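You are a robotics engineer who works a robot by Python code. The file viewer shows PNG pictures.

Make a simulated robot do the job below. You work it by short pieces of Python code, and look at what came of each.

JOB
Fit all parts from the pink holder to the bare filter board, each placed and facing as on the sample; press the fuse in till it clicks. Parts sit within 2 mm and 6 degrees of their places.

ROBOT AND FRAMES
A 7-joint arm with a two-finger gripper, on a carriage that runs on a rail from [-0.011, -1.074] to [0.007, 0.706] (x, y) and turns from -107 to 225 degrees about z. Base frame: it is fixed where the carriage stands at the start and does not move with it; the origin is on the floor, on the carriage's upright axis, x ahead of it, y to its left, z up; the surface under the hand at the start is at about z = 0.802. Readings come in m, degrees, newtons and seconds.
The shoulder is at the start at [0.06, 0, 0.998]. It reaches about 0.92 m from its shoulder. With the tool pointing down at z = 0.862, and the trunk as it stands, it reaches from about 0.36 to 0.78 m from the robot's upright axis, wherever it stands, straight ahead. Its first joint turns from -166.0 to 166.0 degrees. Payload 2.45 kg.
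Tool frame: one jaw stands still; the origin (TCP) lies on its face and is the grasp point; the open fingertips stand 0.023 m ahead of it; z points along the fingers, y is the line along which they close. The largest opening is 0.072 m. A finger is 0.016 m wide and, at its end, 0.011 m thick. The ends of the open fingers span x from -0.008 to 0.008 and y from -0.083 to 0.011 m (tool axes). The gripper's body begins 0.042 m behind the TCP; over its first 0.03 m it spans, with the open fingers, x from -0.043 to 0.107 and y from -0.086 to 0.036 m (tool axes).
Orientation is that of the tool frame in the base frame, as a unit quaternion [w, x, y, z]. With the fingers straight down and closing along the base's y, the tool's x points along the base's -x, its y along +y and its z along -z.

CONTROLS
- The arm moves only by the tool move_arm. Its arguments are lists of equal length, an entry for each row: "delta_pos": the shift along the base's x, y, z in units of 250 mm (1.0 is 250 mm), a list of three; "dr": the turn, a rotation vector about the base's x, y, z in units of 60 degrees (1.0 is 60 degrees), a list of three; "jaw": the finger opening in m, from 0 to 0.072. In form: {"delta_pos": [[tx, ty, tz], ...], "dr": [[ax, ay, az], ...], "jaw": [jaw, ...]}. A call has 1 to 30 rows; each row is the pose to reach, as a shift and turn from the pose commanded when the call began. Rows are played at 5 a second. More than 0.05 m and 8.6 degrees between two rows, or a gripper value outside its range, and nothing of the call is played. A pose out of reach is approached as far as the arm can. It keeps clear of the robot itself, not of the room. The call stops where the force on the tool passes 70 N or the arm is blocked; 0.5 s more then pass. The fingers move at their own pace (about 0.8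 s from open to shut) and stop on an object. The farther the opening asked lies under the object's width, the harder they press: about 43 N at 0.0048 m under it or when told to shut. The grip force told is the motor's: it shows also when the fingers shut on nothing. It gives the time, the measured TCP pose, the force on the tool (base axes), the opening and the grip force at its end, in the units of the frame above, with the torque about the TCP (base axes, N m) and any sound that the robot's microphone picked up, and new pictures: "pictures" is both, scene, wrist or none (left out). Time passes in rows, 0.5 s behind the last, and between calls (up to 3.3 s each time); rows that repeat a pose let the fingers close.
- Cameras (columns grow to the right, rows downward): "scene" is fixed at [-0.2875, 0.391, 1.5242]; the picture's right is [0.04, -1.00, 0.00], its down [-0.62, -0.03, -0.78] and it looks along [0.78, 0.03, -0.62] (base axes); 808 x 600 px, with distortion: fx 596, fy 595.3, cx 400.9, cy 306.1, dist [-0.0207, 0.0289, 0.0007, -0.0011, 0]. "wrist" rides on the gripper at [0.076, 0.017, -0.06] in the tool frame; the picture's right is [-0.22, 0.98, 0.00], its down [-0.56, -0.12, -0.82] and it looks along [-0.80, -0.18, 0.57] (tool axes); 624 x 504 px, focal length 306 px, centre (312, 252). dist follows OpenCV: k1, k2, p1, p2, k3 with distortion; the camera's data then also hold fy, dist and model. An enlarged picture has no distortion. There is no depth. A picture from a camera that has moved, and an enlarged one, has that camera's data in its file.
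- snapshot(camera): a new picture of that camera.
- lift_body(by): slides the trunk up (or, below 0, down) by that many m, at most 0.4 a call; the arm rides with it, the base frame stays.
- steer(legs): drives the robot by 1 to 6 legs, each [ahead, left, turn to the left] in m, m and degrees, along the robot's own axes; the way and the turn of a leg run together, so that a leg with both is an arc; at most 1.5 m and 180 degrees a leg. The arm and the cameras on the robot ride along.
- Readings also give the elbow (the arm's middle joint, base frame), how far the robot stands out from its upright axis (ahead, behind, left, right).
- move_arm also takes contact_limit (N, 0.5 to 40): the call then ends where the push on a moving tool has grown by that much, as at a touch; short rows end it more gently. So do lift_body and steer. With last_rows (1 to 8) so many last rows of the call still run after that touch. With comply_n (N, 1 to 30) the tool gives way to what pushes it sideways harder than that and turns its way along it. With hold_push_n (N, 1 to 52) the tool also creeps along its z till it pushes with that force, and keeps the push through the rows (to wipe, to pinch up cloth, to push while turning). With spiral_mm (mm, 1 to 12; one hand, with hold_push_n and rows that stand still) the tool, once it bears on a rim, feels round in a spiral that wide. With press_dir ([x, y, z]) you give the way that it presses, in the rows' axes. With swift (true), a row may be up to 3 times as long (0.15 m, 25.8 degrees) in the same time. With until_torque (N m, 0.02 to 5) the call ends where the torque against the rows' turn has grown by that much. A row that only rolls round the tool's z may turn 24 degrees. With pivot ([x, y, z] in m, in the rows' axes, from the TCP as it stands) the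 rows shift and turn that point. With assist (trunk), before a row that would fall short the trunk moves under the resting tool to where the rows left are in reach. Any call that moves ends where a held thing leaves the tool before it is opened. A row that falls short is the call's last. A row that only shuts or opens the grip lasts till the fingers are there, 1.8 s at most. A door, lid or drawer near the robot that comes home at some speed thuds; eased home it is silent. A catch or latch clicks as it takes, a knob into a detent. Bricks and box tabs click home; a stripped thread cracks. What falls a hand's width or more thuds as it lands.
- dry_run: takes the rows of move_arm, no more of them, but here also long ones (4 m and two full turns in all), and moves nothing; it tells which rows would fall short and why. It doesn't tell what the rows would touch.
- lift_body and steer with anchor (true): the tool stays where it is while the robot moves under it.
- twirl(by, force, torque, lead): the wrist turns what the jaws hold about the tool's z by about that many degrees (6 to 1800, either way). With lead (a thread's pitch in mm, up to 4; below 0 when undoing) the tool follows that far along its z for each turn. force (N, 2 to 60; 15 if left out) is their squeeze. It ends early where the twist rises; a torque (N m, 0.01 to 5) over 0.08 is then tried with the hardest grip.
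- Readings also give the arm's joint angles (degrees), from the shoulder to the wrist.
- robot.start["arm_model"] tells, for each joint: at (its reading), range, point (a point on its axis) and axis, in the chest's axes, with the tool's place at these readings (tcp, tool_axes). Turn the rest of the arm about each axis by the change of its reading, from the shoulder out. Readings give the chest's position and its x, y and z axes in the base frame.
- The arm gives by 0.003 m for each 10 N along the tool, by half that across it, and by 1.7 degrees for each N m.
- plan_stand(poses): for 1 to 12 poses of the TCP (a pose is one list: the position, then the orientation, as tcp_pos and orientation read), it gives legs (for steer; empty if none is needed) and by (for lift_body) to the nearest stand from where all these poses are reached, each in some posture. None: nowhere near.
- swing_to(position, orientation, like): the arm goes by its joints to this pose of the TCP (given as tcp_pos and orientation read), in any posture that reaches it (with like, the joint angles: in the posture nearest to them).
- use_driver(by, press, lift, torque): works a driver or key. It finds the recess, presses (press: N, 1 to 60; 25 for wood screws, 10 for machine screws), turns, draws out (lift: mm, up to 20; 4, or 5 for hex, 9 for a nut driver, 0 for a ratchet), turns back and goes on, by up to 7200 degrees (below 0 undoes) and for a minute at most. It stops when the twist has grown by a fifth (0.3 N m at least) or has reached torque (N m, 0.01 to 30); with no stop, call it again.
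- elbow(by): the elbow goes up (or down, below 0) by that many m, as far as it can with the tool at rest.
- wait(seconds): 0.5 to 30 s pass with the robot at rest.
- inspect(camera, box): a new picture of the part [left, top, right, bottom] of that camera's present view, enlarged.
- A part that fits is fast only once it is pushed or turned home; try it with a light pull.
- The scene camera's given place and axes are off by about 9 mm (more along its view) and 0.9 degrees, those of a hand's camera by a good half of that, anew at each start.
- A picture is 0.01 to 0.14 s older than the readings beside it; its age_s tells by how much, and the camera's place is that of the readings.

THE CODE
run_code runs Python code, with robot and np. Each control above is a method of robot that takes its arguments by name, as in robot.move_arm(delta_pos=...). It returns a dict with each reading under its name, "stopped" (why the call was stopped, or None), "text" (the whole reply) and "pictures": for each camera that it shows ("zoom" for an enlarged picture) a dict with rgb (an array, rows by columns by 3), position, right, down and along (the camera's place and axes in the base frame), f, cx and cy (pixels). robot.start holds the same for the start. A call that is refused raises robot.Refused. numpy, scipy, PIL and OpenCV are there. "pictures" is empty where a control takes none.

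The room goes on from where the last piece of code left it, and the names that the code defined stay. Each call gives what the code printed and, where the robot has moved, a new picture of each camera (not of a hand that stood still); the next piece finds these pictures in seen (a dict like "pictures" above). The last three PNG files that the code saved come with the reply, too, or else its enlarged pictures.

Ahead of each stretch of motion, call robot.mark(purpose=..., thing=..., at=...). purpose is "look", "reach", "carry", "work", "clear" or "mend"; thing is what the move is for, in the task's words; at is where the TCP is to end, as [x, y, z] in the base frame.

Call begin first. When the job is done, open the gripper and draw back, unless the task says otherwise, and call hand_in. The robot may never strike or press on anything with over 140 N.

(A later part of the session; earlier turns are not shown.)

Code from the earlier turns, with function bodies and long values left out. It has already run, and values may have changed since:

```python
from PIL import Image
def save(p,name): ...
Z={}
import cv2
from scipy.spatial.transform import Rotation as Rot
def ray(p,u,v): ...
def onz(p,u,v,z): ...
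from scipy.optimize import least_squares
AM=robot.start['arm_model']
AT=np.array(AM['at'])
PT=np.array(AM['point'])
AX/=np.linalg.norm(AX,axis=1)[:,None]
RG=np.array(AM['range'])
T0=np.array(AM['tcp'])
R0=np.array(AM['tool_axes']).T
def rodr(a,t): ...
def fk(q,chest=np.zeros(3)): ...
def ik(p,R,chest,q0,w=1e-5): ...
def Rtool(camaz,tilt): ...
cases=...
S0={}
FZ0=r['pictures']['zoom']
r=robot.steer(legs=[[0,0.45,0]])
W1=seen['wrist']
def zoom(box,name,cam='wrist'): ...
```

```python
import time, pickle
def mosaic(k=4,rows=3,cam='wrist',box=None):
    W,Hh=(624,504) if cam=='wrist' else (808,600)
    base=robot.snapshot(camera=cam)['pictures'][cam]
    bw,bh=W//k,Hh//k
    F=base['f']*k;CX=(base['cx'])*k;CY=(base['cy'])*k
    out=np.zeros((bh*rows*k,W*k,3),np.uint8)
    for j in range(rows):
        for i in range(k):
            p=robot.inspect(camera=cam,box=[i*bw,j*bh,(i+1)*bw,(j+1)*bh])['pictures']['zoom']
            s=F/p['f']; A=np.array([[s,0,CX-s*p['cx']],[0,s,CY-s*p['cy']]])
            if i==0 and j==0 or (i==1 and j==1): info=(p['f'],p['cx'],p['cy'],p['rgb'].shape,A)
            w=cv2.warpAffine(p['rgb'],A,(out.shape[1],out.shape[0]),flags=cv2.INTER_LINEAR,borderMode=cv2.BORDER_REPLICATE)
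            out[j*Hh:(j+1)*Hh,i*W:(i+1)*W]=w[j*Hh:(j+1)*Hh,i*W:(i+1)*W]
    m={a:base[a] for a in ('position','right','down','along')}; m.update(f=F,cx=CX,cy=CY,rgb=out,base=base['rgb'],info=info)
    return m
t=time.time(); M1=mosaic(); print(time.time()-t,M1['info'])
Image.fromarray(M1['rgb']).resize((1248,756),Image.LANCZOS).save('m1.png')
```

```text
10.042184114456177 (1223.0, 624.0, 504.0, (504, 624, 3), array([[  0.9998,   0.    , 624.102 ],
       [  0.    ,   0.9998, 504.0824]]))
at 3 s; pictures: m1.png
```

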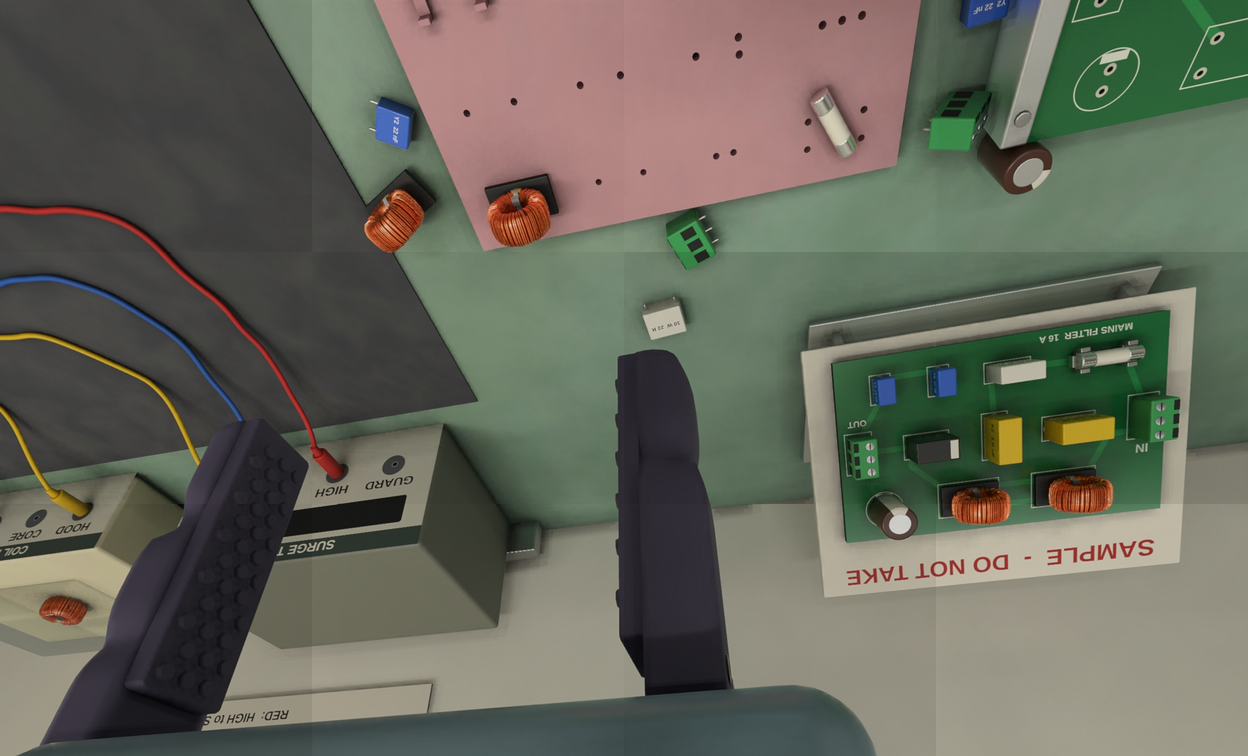

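```python
lib=r'''
import numpy as np, cv2, pickle
from PIL import Image
from scipy.spatial.transform import Rotation as Rot
from scipy.optimize import least_squares
from scipy import ndimage as ndi
def camR(p): 
    R=np.c_[p['right'],p['down'],p['along']]; U,_,Vt=np.linalg.svd(R); return U@Vt
def proj(p,P):
    c=(np.atleast_2d(P)-p['position'])@camR(p)
    return np.c_[p['cx']+p['f']*c[:,0]/c[:,2],p['cy']+p['f']*c[:,1]/c[:,2]]
def depth(p,P): return ((np.atleast_2d(P)-p['position'])@camR(p))[:,2]
def ortho(p,x0,x1,y0,y1,z,res=0.0002):
    xs=np.arange(x1,x0,-res);ys=np.arange(y1,y0,-res)
    X,Y=np.meshgrid(xs,ys,indexing='ij');P=np.c_[X.ravel(),Y.ravel(),np.full(X.size,z)]
    uv=proj(p,P)-0.5; uv[depth(p,P)<0.01]=-10
    return cv2.remap(p['rgb'],uv[:,0].reshape(X.shape).astype('f4'),uv[:,1].reshape(X.shape).astype('f4'),cv2.INTER_LINEAR)
def find_hole(p,P,kind,search=0.004):
    """centre of the hole near 3D point P, measured on a rectified patch; returns pixel or None"""
    res=0.0001; h=search+0.004
    uv=proj(p,P)[0]; Hh,W=p['rgb'].shape[:2]
    if depth(p,P)[0]<0.02 or not(8<uv[0]<W-8 and 8<uv[1]<Hh-8): return None
    im=ortho(p,P[0]-h,P[0]+h,P[1]-h,P[1]+h,P[2],res).astype(float)
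    R=cv2.GaussianBlur(im[...,0],(0,0),1.0); med=np.median(R)
    if kind=='b':
        hi=np.percentile(R,98)
        if hi-med<40: return None
        m=ndi.binary_fill_holes(R>(hi+med)/2); m=ndi.binary_opening(m,iterations=6); amin,amax=9,30
    else:
        if med<70: return None
        m=R<med*0.68; m=ndi.binary_fill_holes(m); amin,amax=4,16
    lab,n=ndi.label(m);best=None
    for i in range(1,n+1):
        ii,jj=np.nonzero(lab==i);a=len(ii)*0.01
        if not amin<a<amax: continue
        ev=np.linalg.eigvalsh(np.cov(ii,jj))
        if ev[1]/ev[0]>1.25 or abs(4*np.pi*np.sqrt(ev[0]*ev[1])/len(ii)-1)>0.015: continue
        if kind=='b' and R[int(ii.mean()),int(jj.mean())]>0.6*hi: continue
        Q=np.array([P[0]+h-ii.mean()*res,P[1]+h-jj.mean()*res,P[2]]);d=np.linalg.norm(Q-P)
        if d<search and (best is None or d<best[0]): best=(d,Q,a)
    if best is None: return None
    return proj(p,best[1])[0],best[1],best[2]
'''
open('lib.py','w').write(lib); exec(lib)
bpx=dict(c1a=(284,181),c1b=(351,183),c1c=(271,203),c1d=(339,206),c2a=(430,185),c2b=(498,188),c2c=(419,208),c2d=(487,211),e1=(599,193),e2=(592,209),
 in1=(163,245),in2=(154,260),in3=(145,276),x1a=(233,263),x1b=(298,265),x2a=(391,245),x2b=(369,291),r1=(467,265),r2=(462,278),r3=(517,273),o1=(610,260),o2=(604,276),o3=(598,292),
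 ra=(293,345),rb=(347,347),y1a=(437,337),y1b=(426,364),y2a=(535,341),y2b=(524,367))
hpx=dict(h1=(170,218),h2=(229,220),h3=(165,238),h4=(225,240),h5=(310,233),h6=(330,234),h7=(416,237),h8=(471,239),h9=(160,302),h10=(179,303),h11=(199,303),h12=(285,301),h13=(283,312),h14=(330,308),h15=(412,311),h16=(458,313),h17=(536,315),h18=(593,318),h19=(143,382),h20=(176,383),h21=(272,387),h22=(292,387),h23=(313,388),h24=(410,392),h25=(443,393))
L={k:onz(Z['board'],*v,0.832) for k,v in bpx.items()}; L.update({k:onz(Z['holder'],*v,0.814) for k,v in hpx.items()})
kind=lambda k:'h' if k[0]=='h' else 'b'
OBS=[] # (view,name,normalized xy,f)
for k,P in L.items():
    got=[]
    for n,p in S0.items():
        r=find_hole(p,P,kind(k),0.002)
        if r is not None:
            got.append((n,r[1],round(r[2],1))); OBS.append(('S',k,(r[0]-[p['cx'],p['cy']])/p['f']))
    r=find_hole(M1,P,kind(k),0.012)
    print(k,[(g[0],g[1][:2],g[2]) for g in got][:2], None if r is None else (r[1]-P))
```

```text
c1a [('bl', array([0.4559, 0.8297]), 21.1)] None
c1b [('bl', array([0.4557, 0.8005]), 21.1), ('br', array([0.4557, 0.8005]), 21.2)] None
c1c [('bl', array([0.4414, 0.83  ]), 21.3)] None
c1d [('bl', array([0.4412, 0.8008]), 21.2), ('br', array([0.4413, 0.8008]), 21.3)] None
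c2a [('bl', array([0.4555, 0.7665]), 21.2), ('br', array([0.4555, 0.7664]), 21.0)] None
c2b [('bl', array([0.4553, 0.7372]), 21.3), ('br', array([0.4553, 0.7372]), 20.9)] [0.0046 0.0055 0.    ]
c2c [('bl', array([0.441 , 0.7667]), 21.1), ('br', array([0.441 , 0.7667]), 21.4)] None
c2d [('bl', array([0.4408, 0.7375]), 21.1), ('br', array([0.4408, 0.7375]), 21.3)] None
e1 [('br', array([0.4536, 0.6934]), 21.6)] [0.0088 0.005  0.    ]
e2 [('br', array([0.4439, 0.6936]), 21.0)] None
in1 [('bl', array([0.4147, 0.8656]), 21.2)] None
in2 [('bl', array([0.4055, 0.8659]), 21.7)] None
in3 [('bl', array([0.3964, 0.8661]), 21.2)] None
x1a [('bl', array([0.4053, 0.8325]), 21.6)] None
x1b [('bl', array([0.4051, 0.8058]), 21.8)] None
x2a [('bl', array([0.4181, 0.7711]), 21.6), ('br', array([0.4182, 0.7711]), 21.8)] None
x2b [('bl', array([0.3916, 0.7717]), 21.8), ('br', array([0.3917, 0.7717]), 21.7)] None
r1 [('bl', array([0.4083, 0.7362]), 21.2), ('br', array([0.4083, 0.7362]), 21.2)] None
r2 [('bl', array([0.401 , 0.7364]), 21.2), ('br', array([0.401 , 0.7364]), 21.0)] None
r3 [('bl', array([0.4045, 0.7148]), 21.8), ('br', array([0.4045, 0.7148]), 22.1)] None
o1 [('br', array([0.4134, 0.6786]), 21.4), ('fl', array([0.4135, 0.6785]), 21.1)] None
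o2 [('br', array([0.4043, 0.6788]), 21.8), ('fl', array([0.4043, 0.6787]), 21.9)] None
o3 [('br', array([0.3951, 0.6789]), 21.3), ('fl', array([0.3951, 0.6789]), 21.3)] None
ra [('bl', array([0.3606, 0.7919]), 21.8)] None
rb [('bl', array([0.3604, 0.7704]), 21.5), ('br', array([0.3605, 0.7704]), 21.7)] None
y1a [('br', array([0.3676, 0.7361]), 22.0)] None
y1b [('bl', array([0.3529, 0.7364]), 21.9)] None
y2a [] None
y2b [] None
h1 [('br', array([0.457 , 0.5827]), 10.4), ('hl', array([0.457 , 0.5826]), 10.5)] [0.0056 0.0035 0.    ]
h2 [('hl', array([0.4568, 0.5535]), 10.0)] [0.0054 0.0034 0.    ]
h3 [('br', array([0.4426, 0.583 ]), 10.2), ('hl', array([0.4426, 0.5829]), 10.3)] None
h4 [('hl', array([0.4424, 0.5538]), 10.1), ('fl', array([0.4425, 0.5538]), 10.1)] None
h5 [('hl', array([0.4493, 0.5127]), 10.2)] None
h6 [('hl', array([0.4492, 0.5029]), 10.2)] None
h7 [('hl', array([0.449 , 0.4607]), 10.1), ('hr', array([0.4491, 0.4608]), 10.2)] None
h8 [('hr', array([0.4489, 0.4341]), 10.2), ('fr', array([0.4489, 0.4341]), 10.3)] None
h9 [('br', array([0.3998, 0.5784]), 10.1), ('hl', array([0.3998, 0.5783]), 10.2)] None
h10 [('hl', array([0.3997, 0.5691]), 10.2), ('fl', array([0.3998, 0.5691]), 10.2)] None
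h11 [('hl', array([0.3996, 0.5598]), 10.2), ('fl', array([0.3997, 0.5599]), 10.3)] None
h12 [('hl', array([0.403 , 0.5193]), 10.2), ('fl', array([0.4031, 0.5193]), 10.2)] [0.0114 0.0031 0.    ]
h13 [('hl', array([0.3957, 0.5194]), 10.3), ('fl', array([0.3958, 0.5195]), 10.3)] None
h14 [('hl', array([0.3992, 0.4979]), 10.4), ('fl', array([0.3993, 0.498 ]), 10.4)] None
h15 [('hl', array([0.3989, 0.4588]), 10.2), ('hr', array([0.399 , 0.4589]), 10.2)] None
h16 [('hr', array([0.3989, 0.4374]), 10.1), ('fr', array([0.3988, 0.4375]), 10.2)] None
h17 [('hr', array([0.3986, 0.401 ]), 10.3), ('fr', array([0.3986, 0.401 ]), 10.3)] None
h18 [('hr', array([0.3984, 0.3743]), 10.3), ('fr', array([0.3984, 0.3742]), 10.2)] None
h19 [('br', array([0.3497, 0.5774]), 10.4), ('hl', array([0.3496, 0.5773]), 10.3)] None
h20 [('hl', array([0.3495, 0.5626]), 10.5), ('fl', array([0.3497, 0.5627]), 10.3)] None
h21 [('hl', array([0.3492, 0.5187]), 10.3), ('fl', array([0.3493, 0.5188]), 10.3)] None
h22 [('hl', array([0.3491, 0.5094]), 10.5), ('fl', array([0.3492, 0.5095]), 10.4)] None
h23 [('hl', array([0.349 , 0.5001]), 10.2), ('fl', array([0.3492, 0.5002]), 10.3)] None
h24 [('hl', array([0.3487, 0.4562]), 10.5), ('hr', array([0.3488, 0.4563]), 10.5)] None
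h25 [('hl', array([0.3486, 0.4415]), 10.4), ('hr', array([0.3487, 0.4416]), 10.5)] None
at 3 s; pictures: none, as the robot has not moved
```

```python
o=ortho(M1,0.34,0.60,0.28,0.80,0.814,0.0004); Image.fromarray(o).save('o1.png'); print(o.shape)
```

```text
(650, 1300, 3)
at 3 s; pictures: o1.png
```

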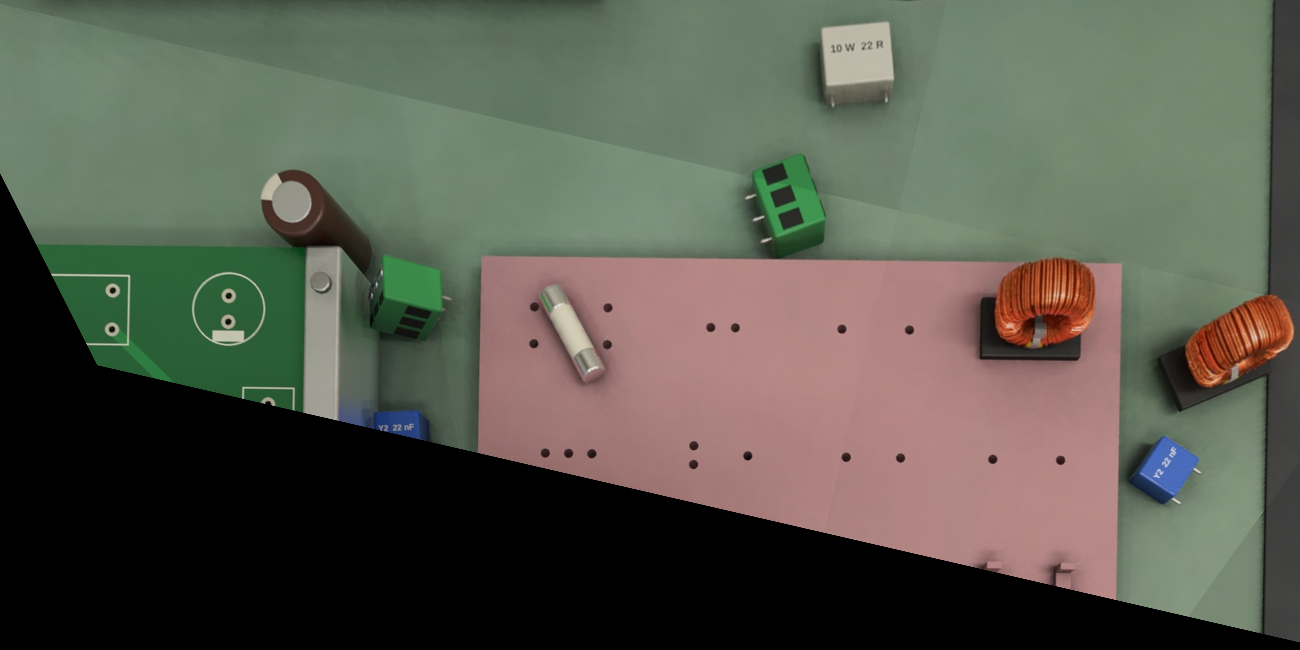

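```python
lib2=r'''
def q2R(q): return Rot.from_quat([q[1],q[2],q[3],q[0]]).as_matrix()
def R2q(R):
    x,y,z,w=Rot.from_matrix(R).as_quat(); return [float(w),float(x),float(y),float(z)]
def rv(v): return Rot.from_rotvec(v).as_matrix()
def mosaic(k=4,rows=3,cam='wrist',cols=None):
    W,Hh=(624,504) if cam=='wrist' else (808,600)
    base=robot.snapshot(camera=cam)['pictures'][cam]
    bw,bh=W//k,Hh//k
    out=cv2.resize(base['rgb'],None,fx=k,fy=k,interpolation=cv2.INTER_CUBIC)[:rows*Hh].copy(); F=base['f']*k
    for j in range(rows):
        for i in (range(k) if cols is None else cols):
            p=robot.inspect(camera=cam,box=[i*bw,j*bh,(i+1)*bw,(j+1)*bh])['pictures']['zoom']; F=p['f']
            ref=out[j*Hh:(j+1)*Hh,i*W:(i+1)*W].astype(float); t=p['rgb'].astype(float)
            g=ref.mean((0,1))/t.mean((0,1))
            out[j*Hh:(j+1)*Hh,i*W:(i+1)*W]=np.clip(t*g,0,255)
    m={a:base[a] for a in ('position','right','down','along')}; m.update(f=F,cx=base['cx']*k,cy=base['cy']*k,rgb=out,base=base['rgb'])
    return m
def setpose(p,pos,R):
    q=dict(p); q.update(position=np.array(pos),right=R[:,0],down=R[:,1],along=R[:,2]); return q
def toolpose(m,r):
    """mean of the TCP reading and the one implied by the camera's reading"""
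    Rt=q2R(r['orientation']); pt=np.array(r['tcp_pos'])
    Rc=camR(m)@RM0.T; pc=m['position']-Rt@PM0
    Rm=rv(0.5*Rot.from_matrix(Rc@Rt.T).as_rotvec())@Rt
    return 0.5*(pt+pc),Rm
def addview(name,m,r):
    tp,tR=toolpose(m,r)
    V[name]=dict(m=m,tp=tp,tR=tR,d=np.zeros(6),obs={},r={k:v for k,v in r.items() if k!='pictures'})
def vtool(name):
    v=V[name]; return v['tp']+v['d'][:3],rv(v['d'][3:])@v['tR']
def vcam(name,img=None):
    if name=='S':
        return setpose(img,SP0+G['s'][:3],rv(G['s'][3:])@SR0)
    tp,tR=vtool(name)
    return setpose(V[name]['m'] if img is None else img,tp+tR@(PM0+G['m'][:3]),tR@rv(G['m'][3:])@RM0)
def LM(k):
    g=G['hp'] if k[0]=='h' else G['bp']; c,s=np.cos(g[3]),np.sin(g[3]); a=LL[k]
    return np.array([g[0]+c*a[0]-s*a[1],g[1]+s*a[0]+c*a[1],g[2]])
def detect(name,search=0.003,off=(0,0,0),skip=()):
    c=vcam(name); n=0; es=[]
    for k in LL:
        if k in skip: continue
        r=find_hole(c,LM(k)+off,'h' if k[0]=='h' else 'b',search)
        if r is not None:
            V[name]['obs'][k]=(r[0]-[c['cx'],c['cy']])/c['f']; es.append(r[1]-LM(k))
    es=np.array(es)
    if len(es): print(name,len(es),'holes; offset mm',es.mean(0)*1e3,'sd',es.std(0)*1e3)
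    else: print(name,'no holes')
'''
open('lib2.py','w').write(lib2); exec(lib2)
PM0=np.array([0.076,0.017,-0.06])
Ra=q2R(robot.start['orientation']).T@camR(robot.start['pictures']['wrist']); Rb=q2R([0,0.003,1,0]).T@camR(W1)
RM0=Rot.from_matrix([Ra,Rb]).mean().as_matrix(); print(RM0.T)
SP0=S0['bl']['position'].copy(); SR0=camR(S0['bl'])
G=dict(s=np.zeros(6),m=np.zeros(6),bp=np.array([0.405,0.772,0.832,0]),hp=np.array([0.399,0.478,0.814,0]))
LL={k:(P[:2]-(G['hp'] if k[0]=='h' else G['bp'])[:2]) for k,P in L.items()}
SO={}
for _,k,xy in OBS: SO.setdefault(k,[]).append(xy)
for k in ('y2a','y2b'):
    for n in ('br','fl'):
        r=find_hole(S0[n],L[k],'b',0.003)
        print(k,n,r)
SO={k:np.mean(v,0) for k,v in SO.items()}
V={}
M1['f']=1223.0
M1=mosaic()
addview('v1',M1,dict(tcp_pos=[0.3645,0.4769,1.1203],orientation=[0,0.003,1,0]))
detect('v1',0.004,off=np.array([0.02,0.003,0]))
print(V['v1']['obs'].keys())
```

```text
[[-0.2191  0.9757  0.0004]
 [-0.5603 -0.1255 -0.8188]
 [-0.7988 -0.1796  0.5741]]
y2a br None
y2a fl None
y2b br None
y2b fl None
v1 21 holes; offset mm [19.1887  3.7892  0.    ] sd [0.7001 1.0975 0.    ]
dict_keys(['c2b', 'c2d', 'e1', 'e2', 'h2', 'h3', 'h4', 'h5', 'h6', 'h7', 'h8', 'h9', 'h10', 'h11', 'h12', 'h13', 'h14', 'h15', 'h16', 'h17', 'h18'])
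at 3 s; pictures: 054_zoom.png, 055_zoom.png, 056_zoom.png
```

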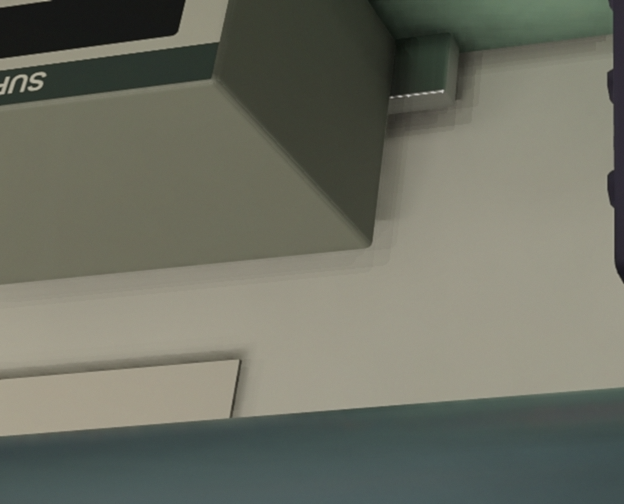

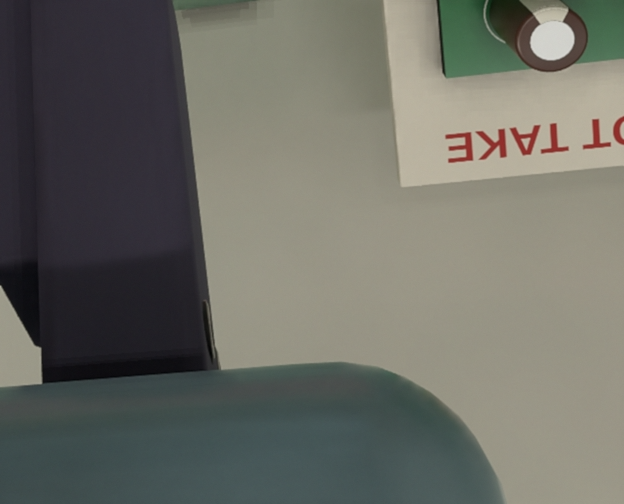

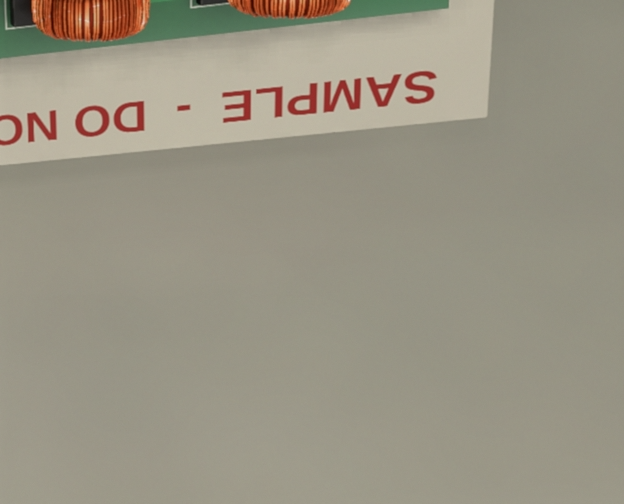

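```python
from PIL import ImageDraw
def toolcam(img,m=None):
    m=G['m'] if m is None else m
    return setpose(img,PM0+m[:3],rv(m[3:])@RM0)
def crop(p,box,size=900):
    l,t,r,b=[int(round(x)) for x in box]; s=size/max(r-l,b-t)
    A=np.array([[s,0,-l*s+0.5*s-0.5],[0,s,-t*s+0.5*s-0.5]])
    q=dict(p); q['rgb']=cv2.warpAffine(p['rgb'],A,(int((r-l)*s),int((b-t)*s)),flags=cv2.INTER_CUBIC); q.update(f=p['f']*s,cx=(p['cx']-l)*s,cy=(p['cy']-t)*s); return q
def draw(p,segs,name,gamma=1.0,pts=()):
    im=(255*(p['rgb']/255.)**gamma).astype(np.uint8).copy()
    for a,b,*col in segs:
        if min(depth(p,[a,b]))<0.005: continue
        u=((proj(p,[a,b])-0.5)*16).astype(int); cv2.line(im,tuple(map(int,u[0])),tuple(map(int,u[1])),col[0] if col else (255,0,255),1,cv2.LINE_AA,4)
    for a in pts:
        u=((proj(p,a)[0]-0.5)*16).astype(int); cv2.circle(im,tuple(map(int,u)),48,(255,0,0),1,cv2.LINE_AA,4)
    if name: Image.fromarray(im).save(name+'.png')
    return im
def boxsegs(lo,hi,R=np.eye(3),t=np.zeros(3),col=(255,0,255)):
    c=[np.array([x,y,z]) for x in (lo[0],hi[0]) for y in (lo[1],hi[1]) for z in (lo[2],hi[2])]
    return [(R@c[i]+t,R@c[j]+t,col) for i in range(8) for j in range(i) if bin(i^j).count('1')==1]
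tc=toolcam(M1)
segs=boxsegs([-.008,0,-.03],[.008,.011,.023])+boxsegs([-.008,-.0827,-.03],[.008,-.0717,.023])
F1=crop(tc,[1100,650,1600,1450],800); F2=crop(tc,[100,780,700,1500],800)
a=draw(F1,segs,None,0.55); b=draw(F2,segs,None,0.55)
Image.fromarray(np.hstack([a,b])).save('fing.png'); print(a.shape,b.shape)
```

```text
(800, 500, 3) (800, 666, 3)
at 3 s; pictures: fing.png
```

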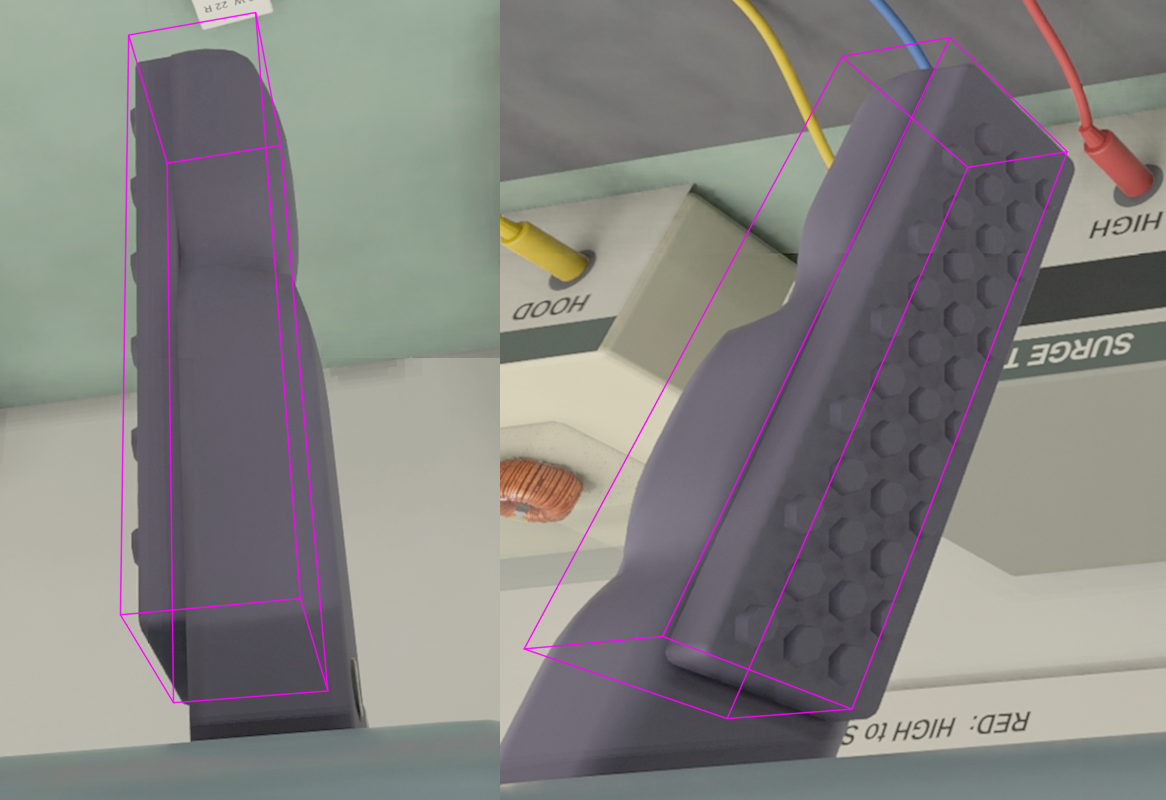

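```python
def nrm(p,u,v): return np.array([(u-p['cx'])/p['f'],(v-p['cy'])/p['f']])
FO=[([.008,0,.023],nrm(F1,136,62)),([.008,0,None],nrm(F1,139,626)),([-.008,0,None],nrm(F1,186,707)),
    ([.008,-.0717,.023],nrm(F2,472,62)),([-.008,-.0717,.023],nrm(F2,577,160)),([.008,-.0717,None],nrm(F2,212,662)),([-.008,-.0717,None],nrm(F2,372,723))]
G['z0']=np.array([-0.03])
lib3=r'''
def npj(pos,R,P):
    c=(np.atleast_2d(P)-pos)@R; return c[:,:2]/c[:,2:3],c[:,2]
PITCH=[('c1a','c1b',.03),('c2c','c2d',.03),('x1a','x1b',.0275),('x2a','x2b',.0275),('h1','h2',.03),('h7','h8',.0275),('h17','h18',.0275)]
def BA(free_marks=True,verbose=True,pitch=True):
    names=[n for n in V if V[n]['obs'] and not V[n].get('off')]; keys=list(LL); gk=['s','m','bp','hp','z0']
    LL0={k:LL[k].copy() for k in keys}
    def unpack(x):
        i=0
        for g in gk: n=len(G[g]); G[g]=x[i:i+n].copy(); i+=n
        for n in names: V[n]['d']=x[i:i+6].copy(); i+=6
        if free_marks:
            for k in keys: LL[k]=x[i:i+2].copy(); i+=2
    x0=np.concatenate([G[g] for g in gk]+[V[n]['d'] for n in names]+([LL[k] for k in keys] if free_marks else []))
    def f(x,rep=False):
        unpack(x); P={k:LM(k) for k in keys}; r=[]
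        r+=[G['s'][:3]/.01,G['s'][3:]/.012,G['m'][:3]/.003,G['m'][3:]/.006]
        ks=list(SO); a,_=npj(SP0+G['s'][:3],rv(G['s'][3:])@SR0,[P[k] for k in ks]); e=(a-[SO[k] for k in ks]); r.append(e.ravel()/1e-4)
        if rep: print('S rms mm',np.sqrt((e**2).mean())*1e3)
        for n in names:
            v=V[n]; c=vcam(n); ks=list(v['obs']); a,z=npj(c['position'],np.c_[c['right'],c['down'],c['along']],[P[k] for k in ks]); e=(a-[v['obs'][k] for k in ks])*z[:,None]
            r+=[e.ravel()/5e-5,v['d'][:3]/6e-4,v['d'][3:]/.002]
            if rep: print(n,len(ks),'rms mm %.3f'%(np.sqrt((e**2).mean())*1e3),'d',np.round(v['d'][:3]*1e3,2),np.round(np.degrees(v['d'][3:]),2))
        a,z=npj(PM0+G['m'][:3],rv(G['m'][3:])@RM0,[[p[0],p[1],G['z0'][0] if p[2] is None else p[2]] for p,_ in FO]); e=(a-[o for _,o in FO])*z[:,None]; r.append(e.ravel()/7e-4)
        if rep: print('finger res mm',np.round(e.ravel()*1e3,1))
        r.append((G['z0']+.03)/.004)
        if pitch: r.append(np.array([np.linalg.norm(LL[a]-LL[b])-d for a,b,d in PITCH])/1e-4)
        if free_marks:
            r.append(np.concatenate([LL[k]-LL0[k] for k in keys])/.01)
            r.append(np.array([LL['in2'][0]-LL['o2'][0],LL['h9'][0]-LL['h18'][0],LL['in2'][0],LL['h9'][0],LL['in2'][1]+LL['o2'][1],LL['h9'][1]+LL['h18'][1]])/1e-4)
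        return np.concatenate(r)
    s=least_squares(f,x0,loss='soft_l1',f_scale=2,x_scale=1e-3,max_nfev=25); f(s.x,verbose)
    if verbose:
        print('mount',G['m'][:3]*1e3,np.degrees(G['m'][3:]),'scene',G['s'][:3]*1e3,np.degrees(G['s'][3:]));print('board',G['bp'],'holder',G['hp'],G['z0'])
def locate(name,verbose=True):
    """pose of one view from its holes, all else fixed"""
    v=V[name]; ks=list(v['obs'])
    if not ks: return
    P=np.array([LM(k) for k in ks]); O=np.array([v['obs'][k] for k in ks])
    def f(x):
        v['d']=x.copy(); c=vcam(name); a,z=npj(c['position'],np.c_[c['right'],c['down'],c['along']],P)
        return np.r_[((a-O)*z[:,None]).ravel()/5e-5,x[:3]/1e-3,x[3:]/.003]
    s=least_squares(f,v['d'],loss='soft_l1',f_scale=2,x_scale=1e-3); e=f(s.x)[:-6]*5e-5
    if verbose: print(name,len(ks),'rms mm %.3f'%(np.sqrt((e**2).mean())*1e3),'d',np.round(v['d'][:3]*1e3,2),np.round(np.degrees(v['d'][3:]),2))
# ---- motion
ST={}
def setcmd(p,R,jaw=None):
    ST['p']=np.array(p,float); ST['R']=np.array(R)
    if jaw is not None: ST['jaw']=jaw
def rows_for(wps,vmax=0.04,wmax=7.0,blend=0.25,nmin=3):
    """wps: list of (p,R,jaw); a blended path with eased ends"""
    pts=[(ST['p'],ST['R'],ST['jaw'])]+[(np.array(w[0],float),w[1],w[2]) for w in wps]
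    Ls=[max(np.linalg.norm(b[0]-a[0])/vmax,np.degrees(Rot.from_matrix(b[1]@a[1].T).magnitude())/wmax,0.3) for a,b in zip(pts,pts[1:])]
    S=np.r_[0,np.cumsum(Ls)]; T=S[-1]; ramp=min(2.0,T)
    n=max(nmin,int(np.ceil(T+ramp))); t=np.linspace(0,n,n*20+1); rr=min(2.0,n/2)
    vel=np.minimum(1,np.minimum(t,n-t)/rr); s=np.cumsum(vel); s=s/s[-1]*T; s=s[20::20]
    def at(x):
        i=min(np.searchsorted(S,x,side='right')-1,len(Ls)-1); i=max(i,0); u=np.clip((x-S[i])/Ls[i],0,1); a,b=pts[i],pts[i+1]
        return a[0]+u*(b[0]-a[0]),rv(u*Rot.from_matrix(b[1]@a[1].T).as_rotvec())@a[1],a[2]+u*(b[2]-a[2])
    out=[]
    for x in s:
        p,R,j=at(x); h=min(blend*2,x,T-x)
        if h>0 and len(Ls)>1: p=(at(x-h)[0]+2*p+at(x+h)[0])/4
        out.append((p,R,j))
    return out
def pack(rows):
    return dict(delta_pos=[((p-ST['p'])/0.25).tolist() for p,R,j in rows],dr=[(np.degrees(Rot.from_matrix(R@ST['R'].T).as_rotvec())/60).tolist() for p,R,j in rows],jaw=[float(np.clip(j,0,0.072)) for p,R,j in rows])
def brief(r):
    e=Rot.from_matrix(q2R(r['orientation'])@ST['R'].T).as_rotvec()
    print('t',r['clock'],'tcp',r['tcp_pos'],'off cmd mm',np.round((np.array(r['tcp_pos'])-ST['p'])*1e3,1),'deg',np.round(np.degrees(e),1),'F',r['contact_force'],'w',r['grip_width'],'gf',r['grasp_force'],'q',r['joint angles'],'stopped',r['stopped'])
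    std={'stopped','text','clock','tcp_pos','orientation','contact_force','ft_torque','grip_width','grasp_force','joint angles','elbow','trunk travel left (down, up)','robot x, y, heading','stands out','chest position','chest axes','pictures'}
    ex={k:v for k,v in r.items() if k not in std}
    if ex: print('   extra',ex)
def play(rows,**kw):
    while rows:
        now,rows=rows[:30],rows[30:]
        r=robot.move_arm(**pack(now),**kw); ST['r']=r; ST['log']=ST.get('log',[])+[r['text']]
        if r['stopped']: setcmd(r['tcp_pos'],q2R(r['orientation']),now[-1][2]); brief(r); return r
        setcmd(*now[-1])
    brief(r); return r
def dry(wps):
    rows=rows_for(wps); k=max(1,int(np.ceil(len(rows)/30))); rows=rows[::-1][::k][::-1]
    t=robot.dry_run(**pack(rows))['text']; print('dry:',t); return t=='every row is in reach'
def go(wps,vmax=0.04,wmax=7.0,check=True,nmin=3,**kw):
    if check and not dry(wps): raise RuntimeError('not in reach')
    return play(rows_for(wps,vmax,wmax,nmin=nmin),**kw)
def look(name,k=4,rows=3,search=0.003,cols=None):
    addview(name,mosaic(k,rows,cols=cols),ST['r']); V[name]['cmd']=(ST['p'].copy(),ST['R'].copy()); detect(name,search); locate(name)
    Image.new('RGB',(8,8)).save('_.png')
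'''
open('lib3.py','w').write(lib3); exec(lib3)
t=time.time(); BA(); print(time.time()-t)
print({k:np.round(v*1e3,1) for k,v in LL.items()})
```

```text
S rms mm 0.05209329162752409
v1 21 rms mm 0.023 d [-1.   -0.7   0.18] [0.15 0.19 0.21]
finger res mm [ 0.2 -0.1 -0.1  0.2 -0.1  0.5  0.2 -0.3  0.8  0.9 -0.8 -0.8  0.5 -0.1]
mount [ 2.9557 -0.9911 -0.9674] [-0.2866  0.332  -0.4011] scene [-3.9064 -0.9178  3.1138] [ 0.1526 -0.4741  0.2525]
board [ 0.4138  0.7812  0.8333 -0.0042] holder [ 0.4114  0.4825  0.8121 -0.0059] [-0.0302]
1.9565842151641846
{'c1a': array([51.8, 59.1]), 'c1b': array([51.7, 29.1]), 'c1c': array([37., 59.]), 'c1d': array([36.9, 29.4]), 'c2a': array([51.7, -5.3]), 'c2b': array([ 51.6, -35. ]), 'c2c': array([37., -5.]), 'c2d': array([ 36.8, -34.9]), 'e1': array([ 50.1, -79.5]), 'e2': array([ 40.2, -79.4]), 'in1': array([ 9.4, 94.8]), 'in2': array([ 0. , 94.9]), 'in3': array([-9.3, 95. ]), 'x1a': array([ 0.1, 61.2]), 'x1b': array([-0.1, 33.8]), 'x2a': array([13.7, -1. ]), 'x2b': array([-13.7,  -0.9]), 'r1': array([  3.7, -36.5]), 'r2': array([ -3.8, -36.5]), 'r3': array([ -0.1, -58.3]), 'o1': array([  9.3, -95. ]), 'o2': array([ -0. , -94.9]), 'o3': array([ -9.4, -94.8]), 'ra': array([-45.3,  19.2]), 'rb': array([-45.3,  -2.5]), 'y1a': array([-37.9, -37.2]), 'y1b': array([-52.9, -37.1]), 'y2a': array([-38.1, -75. ]), 'y2b': array([-52.2, -74.5]), 'h1': array([ 58.6, 108.2]), 'h2': array([58.7, 78.4]), 'h3': array([ 43.9, 108.2]), 'h4': array([43.9, 78.5]), 'h5': array([51.3, 36.9]), 'h6': array([51.3, 27. ]), 'h7': array([ 51.3, -15.9]), 'h8': array([ 51.3, -43.1]), 'h9': array([  0., 103.]), 'h10': array([ 0. , 93.5]), 'h11': array([-0. , 84.1]), 'h12': array([ 3.8, 43. ]), 'h13': array([-3.8, 43. ]), 'h14': array([-0. , 21.2]), 'h15': array([ -0. , -18.5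]), 'h16': array([ -0. , -40.3]), 'h17': array([ -0. , -77.3]), 'h18': array([  -0. , -104.5]), 'h19': array([-51.3, 101.2]), 'h20': array([-51.3,  86.3]), 'h21': array([-51.3,  41.7]), 'h22': array([-51.3,  32.3]), 'h23': array([-51.3,  22.9]), 'h24': array([-51.3, -21.7]), 'h25': array([-51.3, -36.6])}
at 3 s; pictures: none, as the robot has not moved
```

```python
tp,tR=V['v1']['tp'],V['v1']['tR']
setcmd(tp,tR,0.072)
robot.mark(purpose='reach',thing='choke in the pink holder',at=[0.448,0.389,0.855])
r=go([([0.425,0.375,0.99],Rtool(269.7,0),0.045)])
look('v2',search=0.005)
Image.fromarray(V['v2']['m']['rgb']).resize((1248,756),Image.LANCZOS).save('m.png')
```

```text
dry: every row is in reach
t 6.0 tcp [0.4239, 0.3759, 0.9897] off cmd mm [-1.1  0.9 -0.3] deg [0.1 0.2 0.1] F [0.3, 0.6, -0.1] w 0.0458 gf 0.1 q [9.3, 12.2, -2.6, 125.7, -12.0, 49.4, -115.6] stopped None
   extra {"joints allow a turn about the tool's z of": [360.0, -60.0]}
v2 1 holes; offset mm [-2.0568 -0.5896  0.    ] sd [0. 0. 0.]
v2 1 rms mm 0.002 d [1.45 0.19 0.21] [ 0.03 -0.11 -0.1 ]
at 6 s; pictures: scene, wrist, _.png, m.png
```

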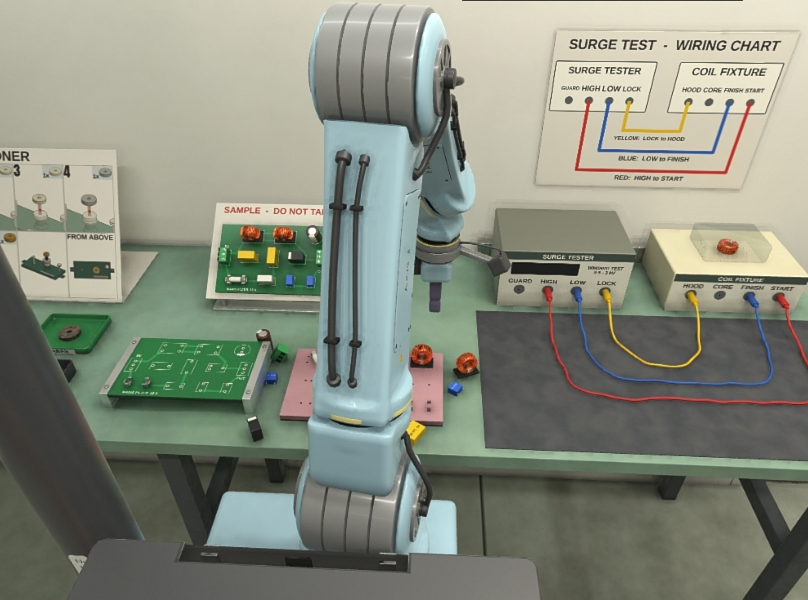

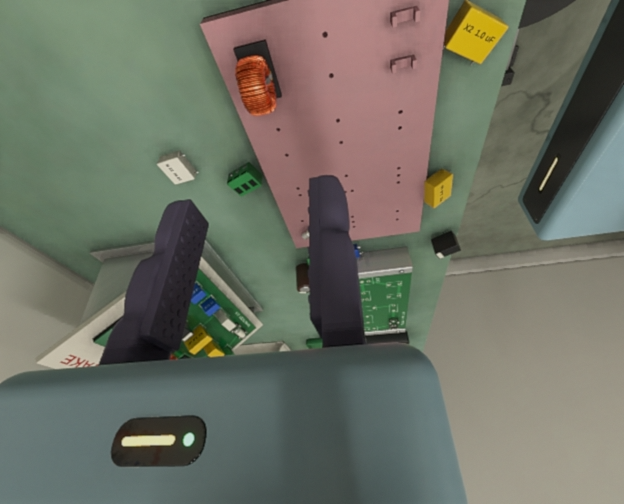

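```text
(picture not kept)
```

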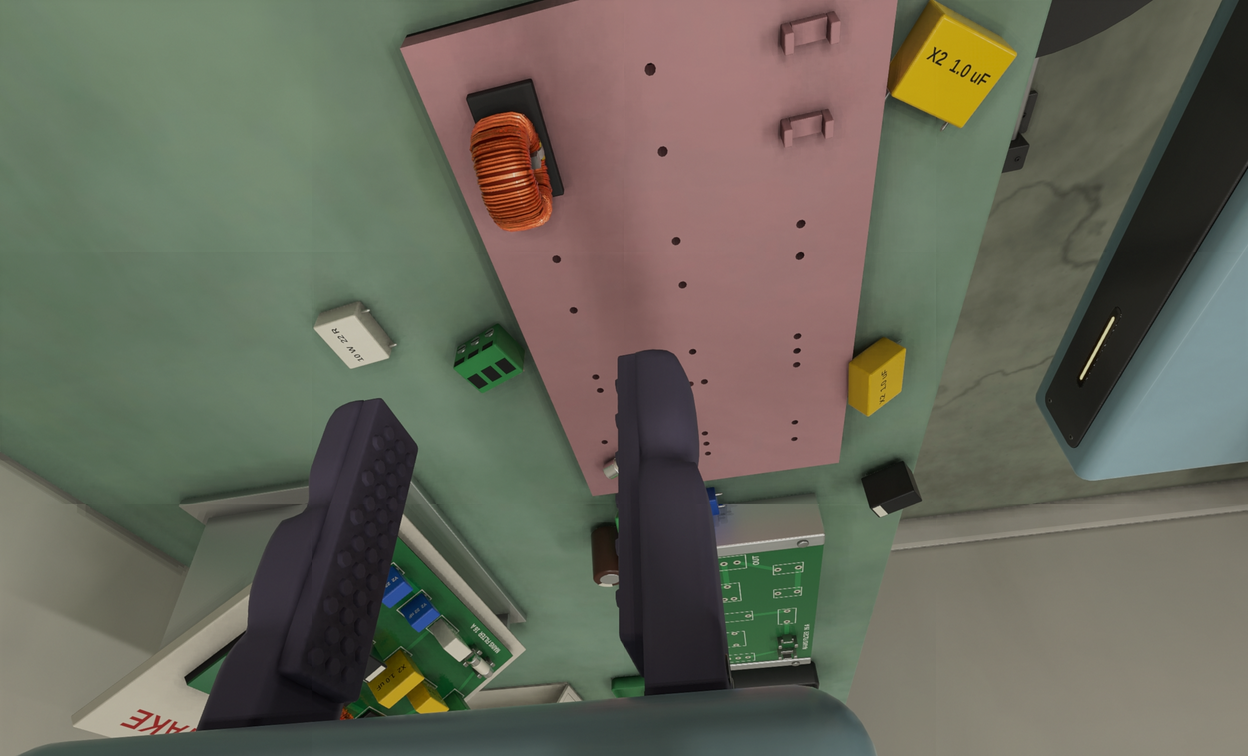

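```python
V['v2']['d'][:]=0;V['v2']['obs']={}
c=vcam('v2')
o=ortho(c,0.27,0.60,0.33,0.70,G['hp'][2],0.0004).copy()
for k in LL:
    P=LM(k); cv2.circle(o,(int((0.70-P[1])/0.0004),int((0.60-P[0])/0.0004)),2,(0,0,255),-1)
Image.fromarray(o).save('o.png')
```

```text
at 6 s; pictures: o.png
```

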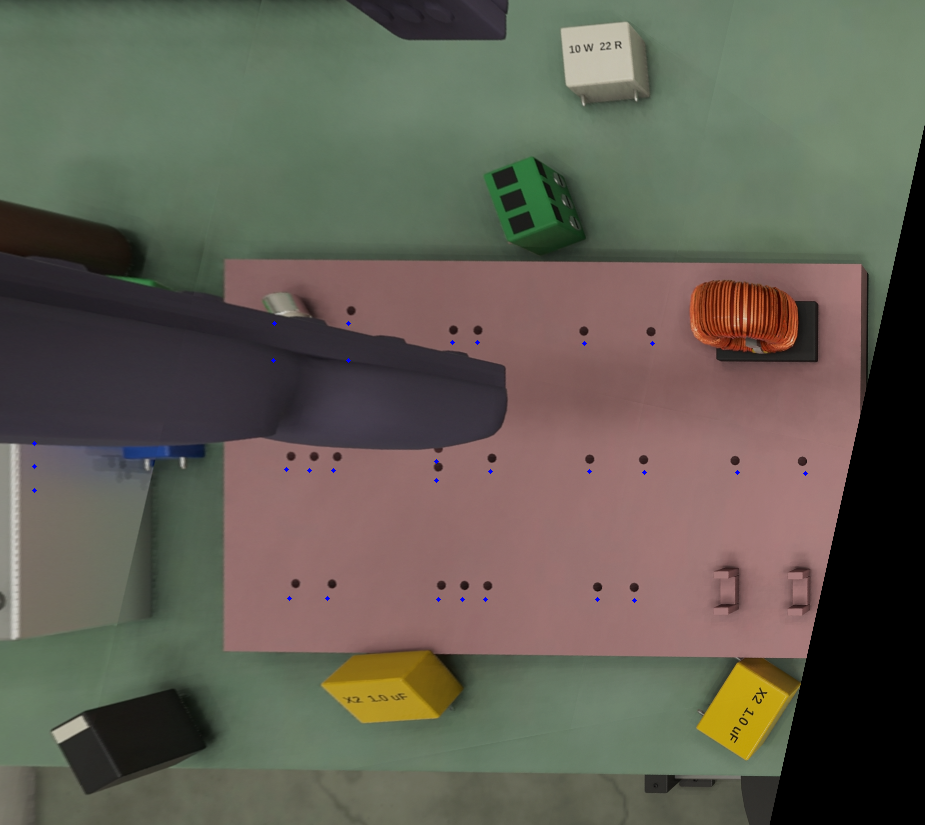

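```python
detect('v2',0.0035,off=np.array([0.005,0,0]),skip=[k for k in LL if k[0]!='h']+['h12'])
BA(pitch=False)
detect('v2',0.003); BA(pitch=False)
print([round(np.linalg.norm(LL[a]-LL[b])*1e3,2) for a,b,d in PITCH])
```

```text
v2 21 holes; offset mm [ 5.4154 -0.4056  0.    ] sd [0.3036 0.9142 0.    ]
S rms mm 0.011077962004868063
v1 21 rms mm 0.005 d [ 0.12  0.34 -0.6 ] [0.03 0.04 0.04]
v2 21 rms mm 0.005 d [-0.1  -0.34  0.61] [ 0.05  0.01 -0.02]
finger res mm [-0.4 -0.3 -0.4  0.1 -0.3  0.3 -0.1 -0.2  0.5  0.9 -0.6 -0.5  0.8  0. ]
mount [ 3.7532 -0.705  -1.2956] [-0.6131 -0.0625 -0.3414] scene [-5.1225 -0.3176 -0.1507] [ 0.4035 -0.783   0.1406]
board [ 0.4187  0.7845  0.8339 -0.0115] holder [ 0.4152  0.4843  0.812  -0.0115] [-0.0306]
v2 23 holes; offset mm [-0.0014  0.0029  0.    ] sd [0.0114 0.0105 0.    ]
S rms mm 0.011204917881106643
v1 21 rms mm 0.006 d [ 0.1   0.35 -0.59] [0.03 0.04 0.04]
v2 23 rms mm 0.006 d [-0.09 -0.35  0.59] [ 0.05  0.01 -0.03]
finger res mm [-0.4 -0.3 -0.4  0.1 -0.3  0.3 -0.1 -0.2  0.5  0.9 -0.6 -0.5  0.8  0. ]
mount [ 3.7819 -0.6987 -1.3231] [-0.6145 -0.0602 -0.3464] scene [-5.416  -0.349  -0.0138] [ 0.4026 -0.7852  0.1442]
board [ 0.4187  0.7846  0.8338 -0.0115] holder [ 0.4152  0.4843  0.8119 -0.0114] [-0.0306]
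[np.float64(29.83), np.float64(29.79), np.float64(27.25), np.float64(27.27), np.float64(29.81), np.float64(27.21), np.float64(27.2)]
at 6 s; pictures: none, as the robot has not moved
```

```python
lib4=r'''
def around(c,P,rad,size=420):
    uv=proj(c,P)[0]; h=rad*c['f']/depth(c,P)[0]; return crop(c,[uv[0]-h,uv[1]-h,uv[0]-h+round(2*h),uv[1]-h+round(2*h)],size)
def sheet(cams,P,rad,segs,name,size=420,gamma=1.0,pts=(),ncol=3):
    ims=[];cs=[]
    for c in cams:
        q=around(c,P,rad,size); im=draw(q,segs(q) if callable(segs) else segs,None,gamma,pts); o=np.zeros((size,size,3),np.uint8); o[:im.shape[0],:im.shape[1]]=im[:size,:size]; ims.append(o); cs.append(q)
    while len(ims)>ncol and len(ims)%ncol: ims.append(ims[0]*0)
    Image.fromarray(np.vstack([np.hstack(ims[i:i+ncol]) for i in range(0,len(ims),ncol)])).save(name+'.png'); return cs
def tri(obs):
    A=np.zeros((3,3));b=np.zeros(3)
    for c,u,v in obs:
        d=ray(c,u,v); d=d/np.linalg.norm(d); M=np.eye(3)-np.outer(d,d); A+=M; b+=M@c['position']
    P=np.linalg.solve(A,b); e=max(np.linalg.norm(proj(c,P)[0]-[u,v])*depth(c,P)[0]/c['f'] for c,u,v in obs)
    return P,e
EDG=[(a,s1,s2) for a in range(3) for s1 in (-1,1) for s2 in (-1,1)]
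def vis_edges(c,t,R,dim,rr=0.0):
    """edges of a box (centre t, axes R, sizes dim, edge radius rr) seen from camera c: (end0,end1,is silhouette,id)"""
    e=R.T@(c['position']-t); out=[]
    for a,s1,s2 in EDG:
        b1,b2=(a+1)%3,(a+2)%3; v1=s1*e[b1]>dim[b1]/2; v2=s2*e[b2]>dim[b2]/2
        if not(v1 or v2): continue
        p=np.zeros(3); p[b1]=s1*(dim[b1]/2-rr); p[b2]=s2*(dim[b2]/2-rr); n=np.zeros(3)
        if v1 and v2: n[b1]=s1; n[b2]=s2
        else:
            w=e-p; n[b1]=-w[b2]; n[b2]=w[b1]
            if n[b1]*s1+n[b2]*s2<0: n=-n
        p=p+rr*n/np.linalg.norm(n); d=np.zeros(3); d[a]=dim[a]/2
        out.append((t+R@(p-d),t+R@(p+d),not(v1 and v2),(a,s1,s2)))
    return out
def bsegs(B,col=(255,0,255)):
    def f(c):
        s=[(a,b,col) for a,b,_,_ in vis_edges(c,B['t'],B['R'],B['dim'],B.get('rr',0))]
        for p in B.get('pins',[]):
            a=B['t']+B['R']@np.array([p[0],p[1],-B['dim'][2]/2]); s.append((a,a-B['R'][:,2]*B.get('pl',.005),(0,255,255)))
        return s
    return f
def fitbox(B,cams,free='xyzrpwLWH',ws=(1.5,0.8,0.4),skip=None,mask=None,verbose=True,crease=0.5):
    """free: x y z (base), r p w (turn about base x, y, z), L W H (sizes)"""
    idx=['xyzrpwLWH'.index(ch) for ch in free]
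    imgs=[around(c,B['t'],np.linalg.norm(B['dim'])*0.65,700) for c in cams]
    fl=[cv2.GaussianBlur(np.sqrt(q['rgb'].astype('f4')),(0,0),1.5) for q in imgs]
    for w in ws:
        meas=[]
        for ci,(q,F) in enumerate(zip(imgs,fl)):
            ppm=q['f']/depth(q,B['t'])[0]/1000
            for a,b,sil,eid in vis_edges(q,B['t'],B['R'],B['dim'],B.get('rr',0)):
                if skip and skip(ci,eid): continue
                if not sil and crease==0: continue
                ua,ub=proj(q,[a,b]); d=ub-ua; ln=np.linalg.norm(d)
                if ln<2*ppm: continue
                n=np.array([-d[1],d[0]])/ln
                for s in np.linspace(0.1,0.9,max(4,int(ln/ppm/1.2))):
                    P=a+s*(b-a)
                    if mask is not None and mask(cams[ci],P): continue
                    u=proj(q,P)[0]; o=np.arange(-w*ppm-2,w*ppm+2.1,0.5); U=u+o[:,None]*n-0.5
                    if U.min()<1 or U.max()>F.shape[0]-3: continue
                    pr=np.stack([ndi.map_coordinates(F[...,k],[U[:,1],U[:,0]],order=1) for k in range(3)],1)
                    g=np.linalg.norm(pr[4:]-pr[:-4],axis=1); i=g.argmax()
                    if g[i]<0.10 or i in (0,len(g)-1): continue
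                    meas.append((ci,eid,u+o[i+2]*n,(1 if sil else crease),ppm))
        def app(x):
            y=np.zeros(9); y[idx]=x; return B['t']+y[:3],rv(y[3:6]/0.015)@B['R'],B['dim']+y[6:]
        def f(x):
            t,R,dim=app(x); E=[{e[3]:proj(q,[e[0],e[1]]) for e in vis_edges(q,t,R,dim,B.get('rr',0))} for q in imgs]; r=[]
            for ci,eid,u,wt,ppm in meas:
                if eid not in E[ci]: r.append(0); continue
                ua,ub=E[ci][eid]; d=ub-ua; r.append(wt*((u-ua)[0]*d[1]-(u-ua)[1]*d[0])/np.linalg.norm(d)/ppm)
            return np.r_[r,x/0.02]
        s=least_squares(f,np.zeros(len(idx)),loss='cauchy',f_scale=max(0.08,w/4),x_scale=1e-3,diff_step=None)
        B['t'],B['R'],B['dim']=app(s.x)
    if verbose: print('n',len(meas),'med mm %.3f'%np.median(np.abs(s.fun[:len(meas)])),'t',B['t'],'dim',np.round(B['dim']*1e3,2),'X',np.round(B['R'][:,0],3),'Z',np.round(B['R'][:,2],3))
    return B
def Rz(d): return rv([0,0,np.radians(d)])
def yaw(R): return np.degrees(np.arctan2(R[1,0],R[0,0]))
def SC(n): return vcam('S',S0[n])
'''
open('lib4.py','w').write(lib4); exec(lib4)
PART={}
PART['ch1']=dict(t=np.array([0.4655,0.3905,0.814]),R=Rz(89.3),dim=np.array([.040,.024,.004]),rr=0.0005)
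cams=[SC('hr'),vcam('v1'),vcam('v2')]
fitbox(PART['ch1'],cams,'xyzwLWH')
cs=sheet(cams,PART['ch1']['t']+[0,0,.012],0.032,bsegs(PART['ch1']),'s',gamma=0.7)
```

```text
n 314 med mm 0.075 t [0.466  0.3908 0.8138] dim [39.13 23.98  3.34] X [0.012 1.    0.   ] Z [0. 0. 1.]
at 6 s; pictures: s.png
```

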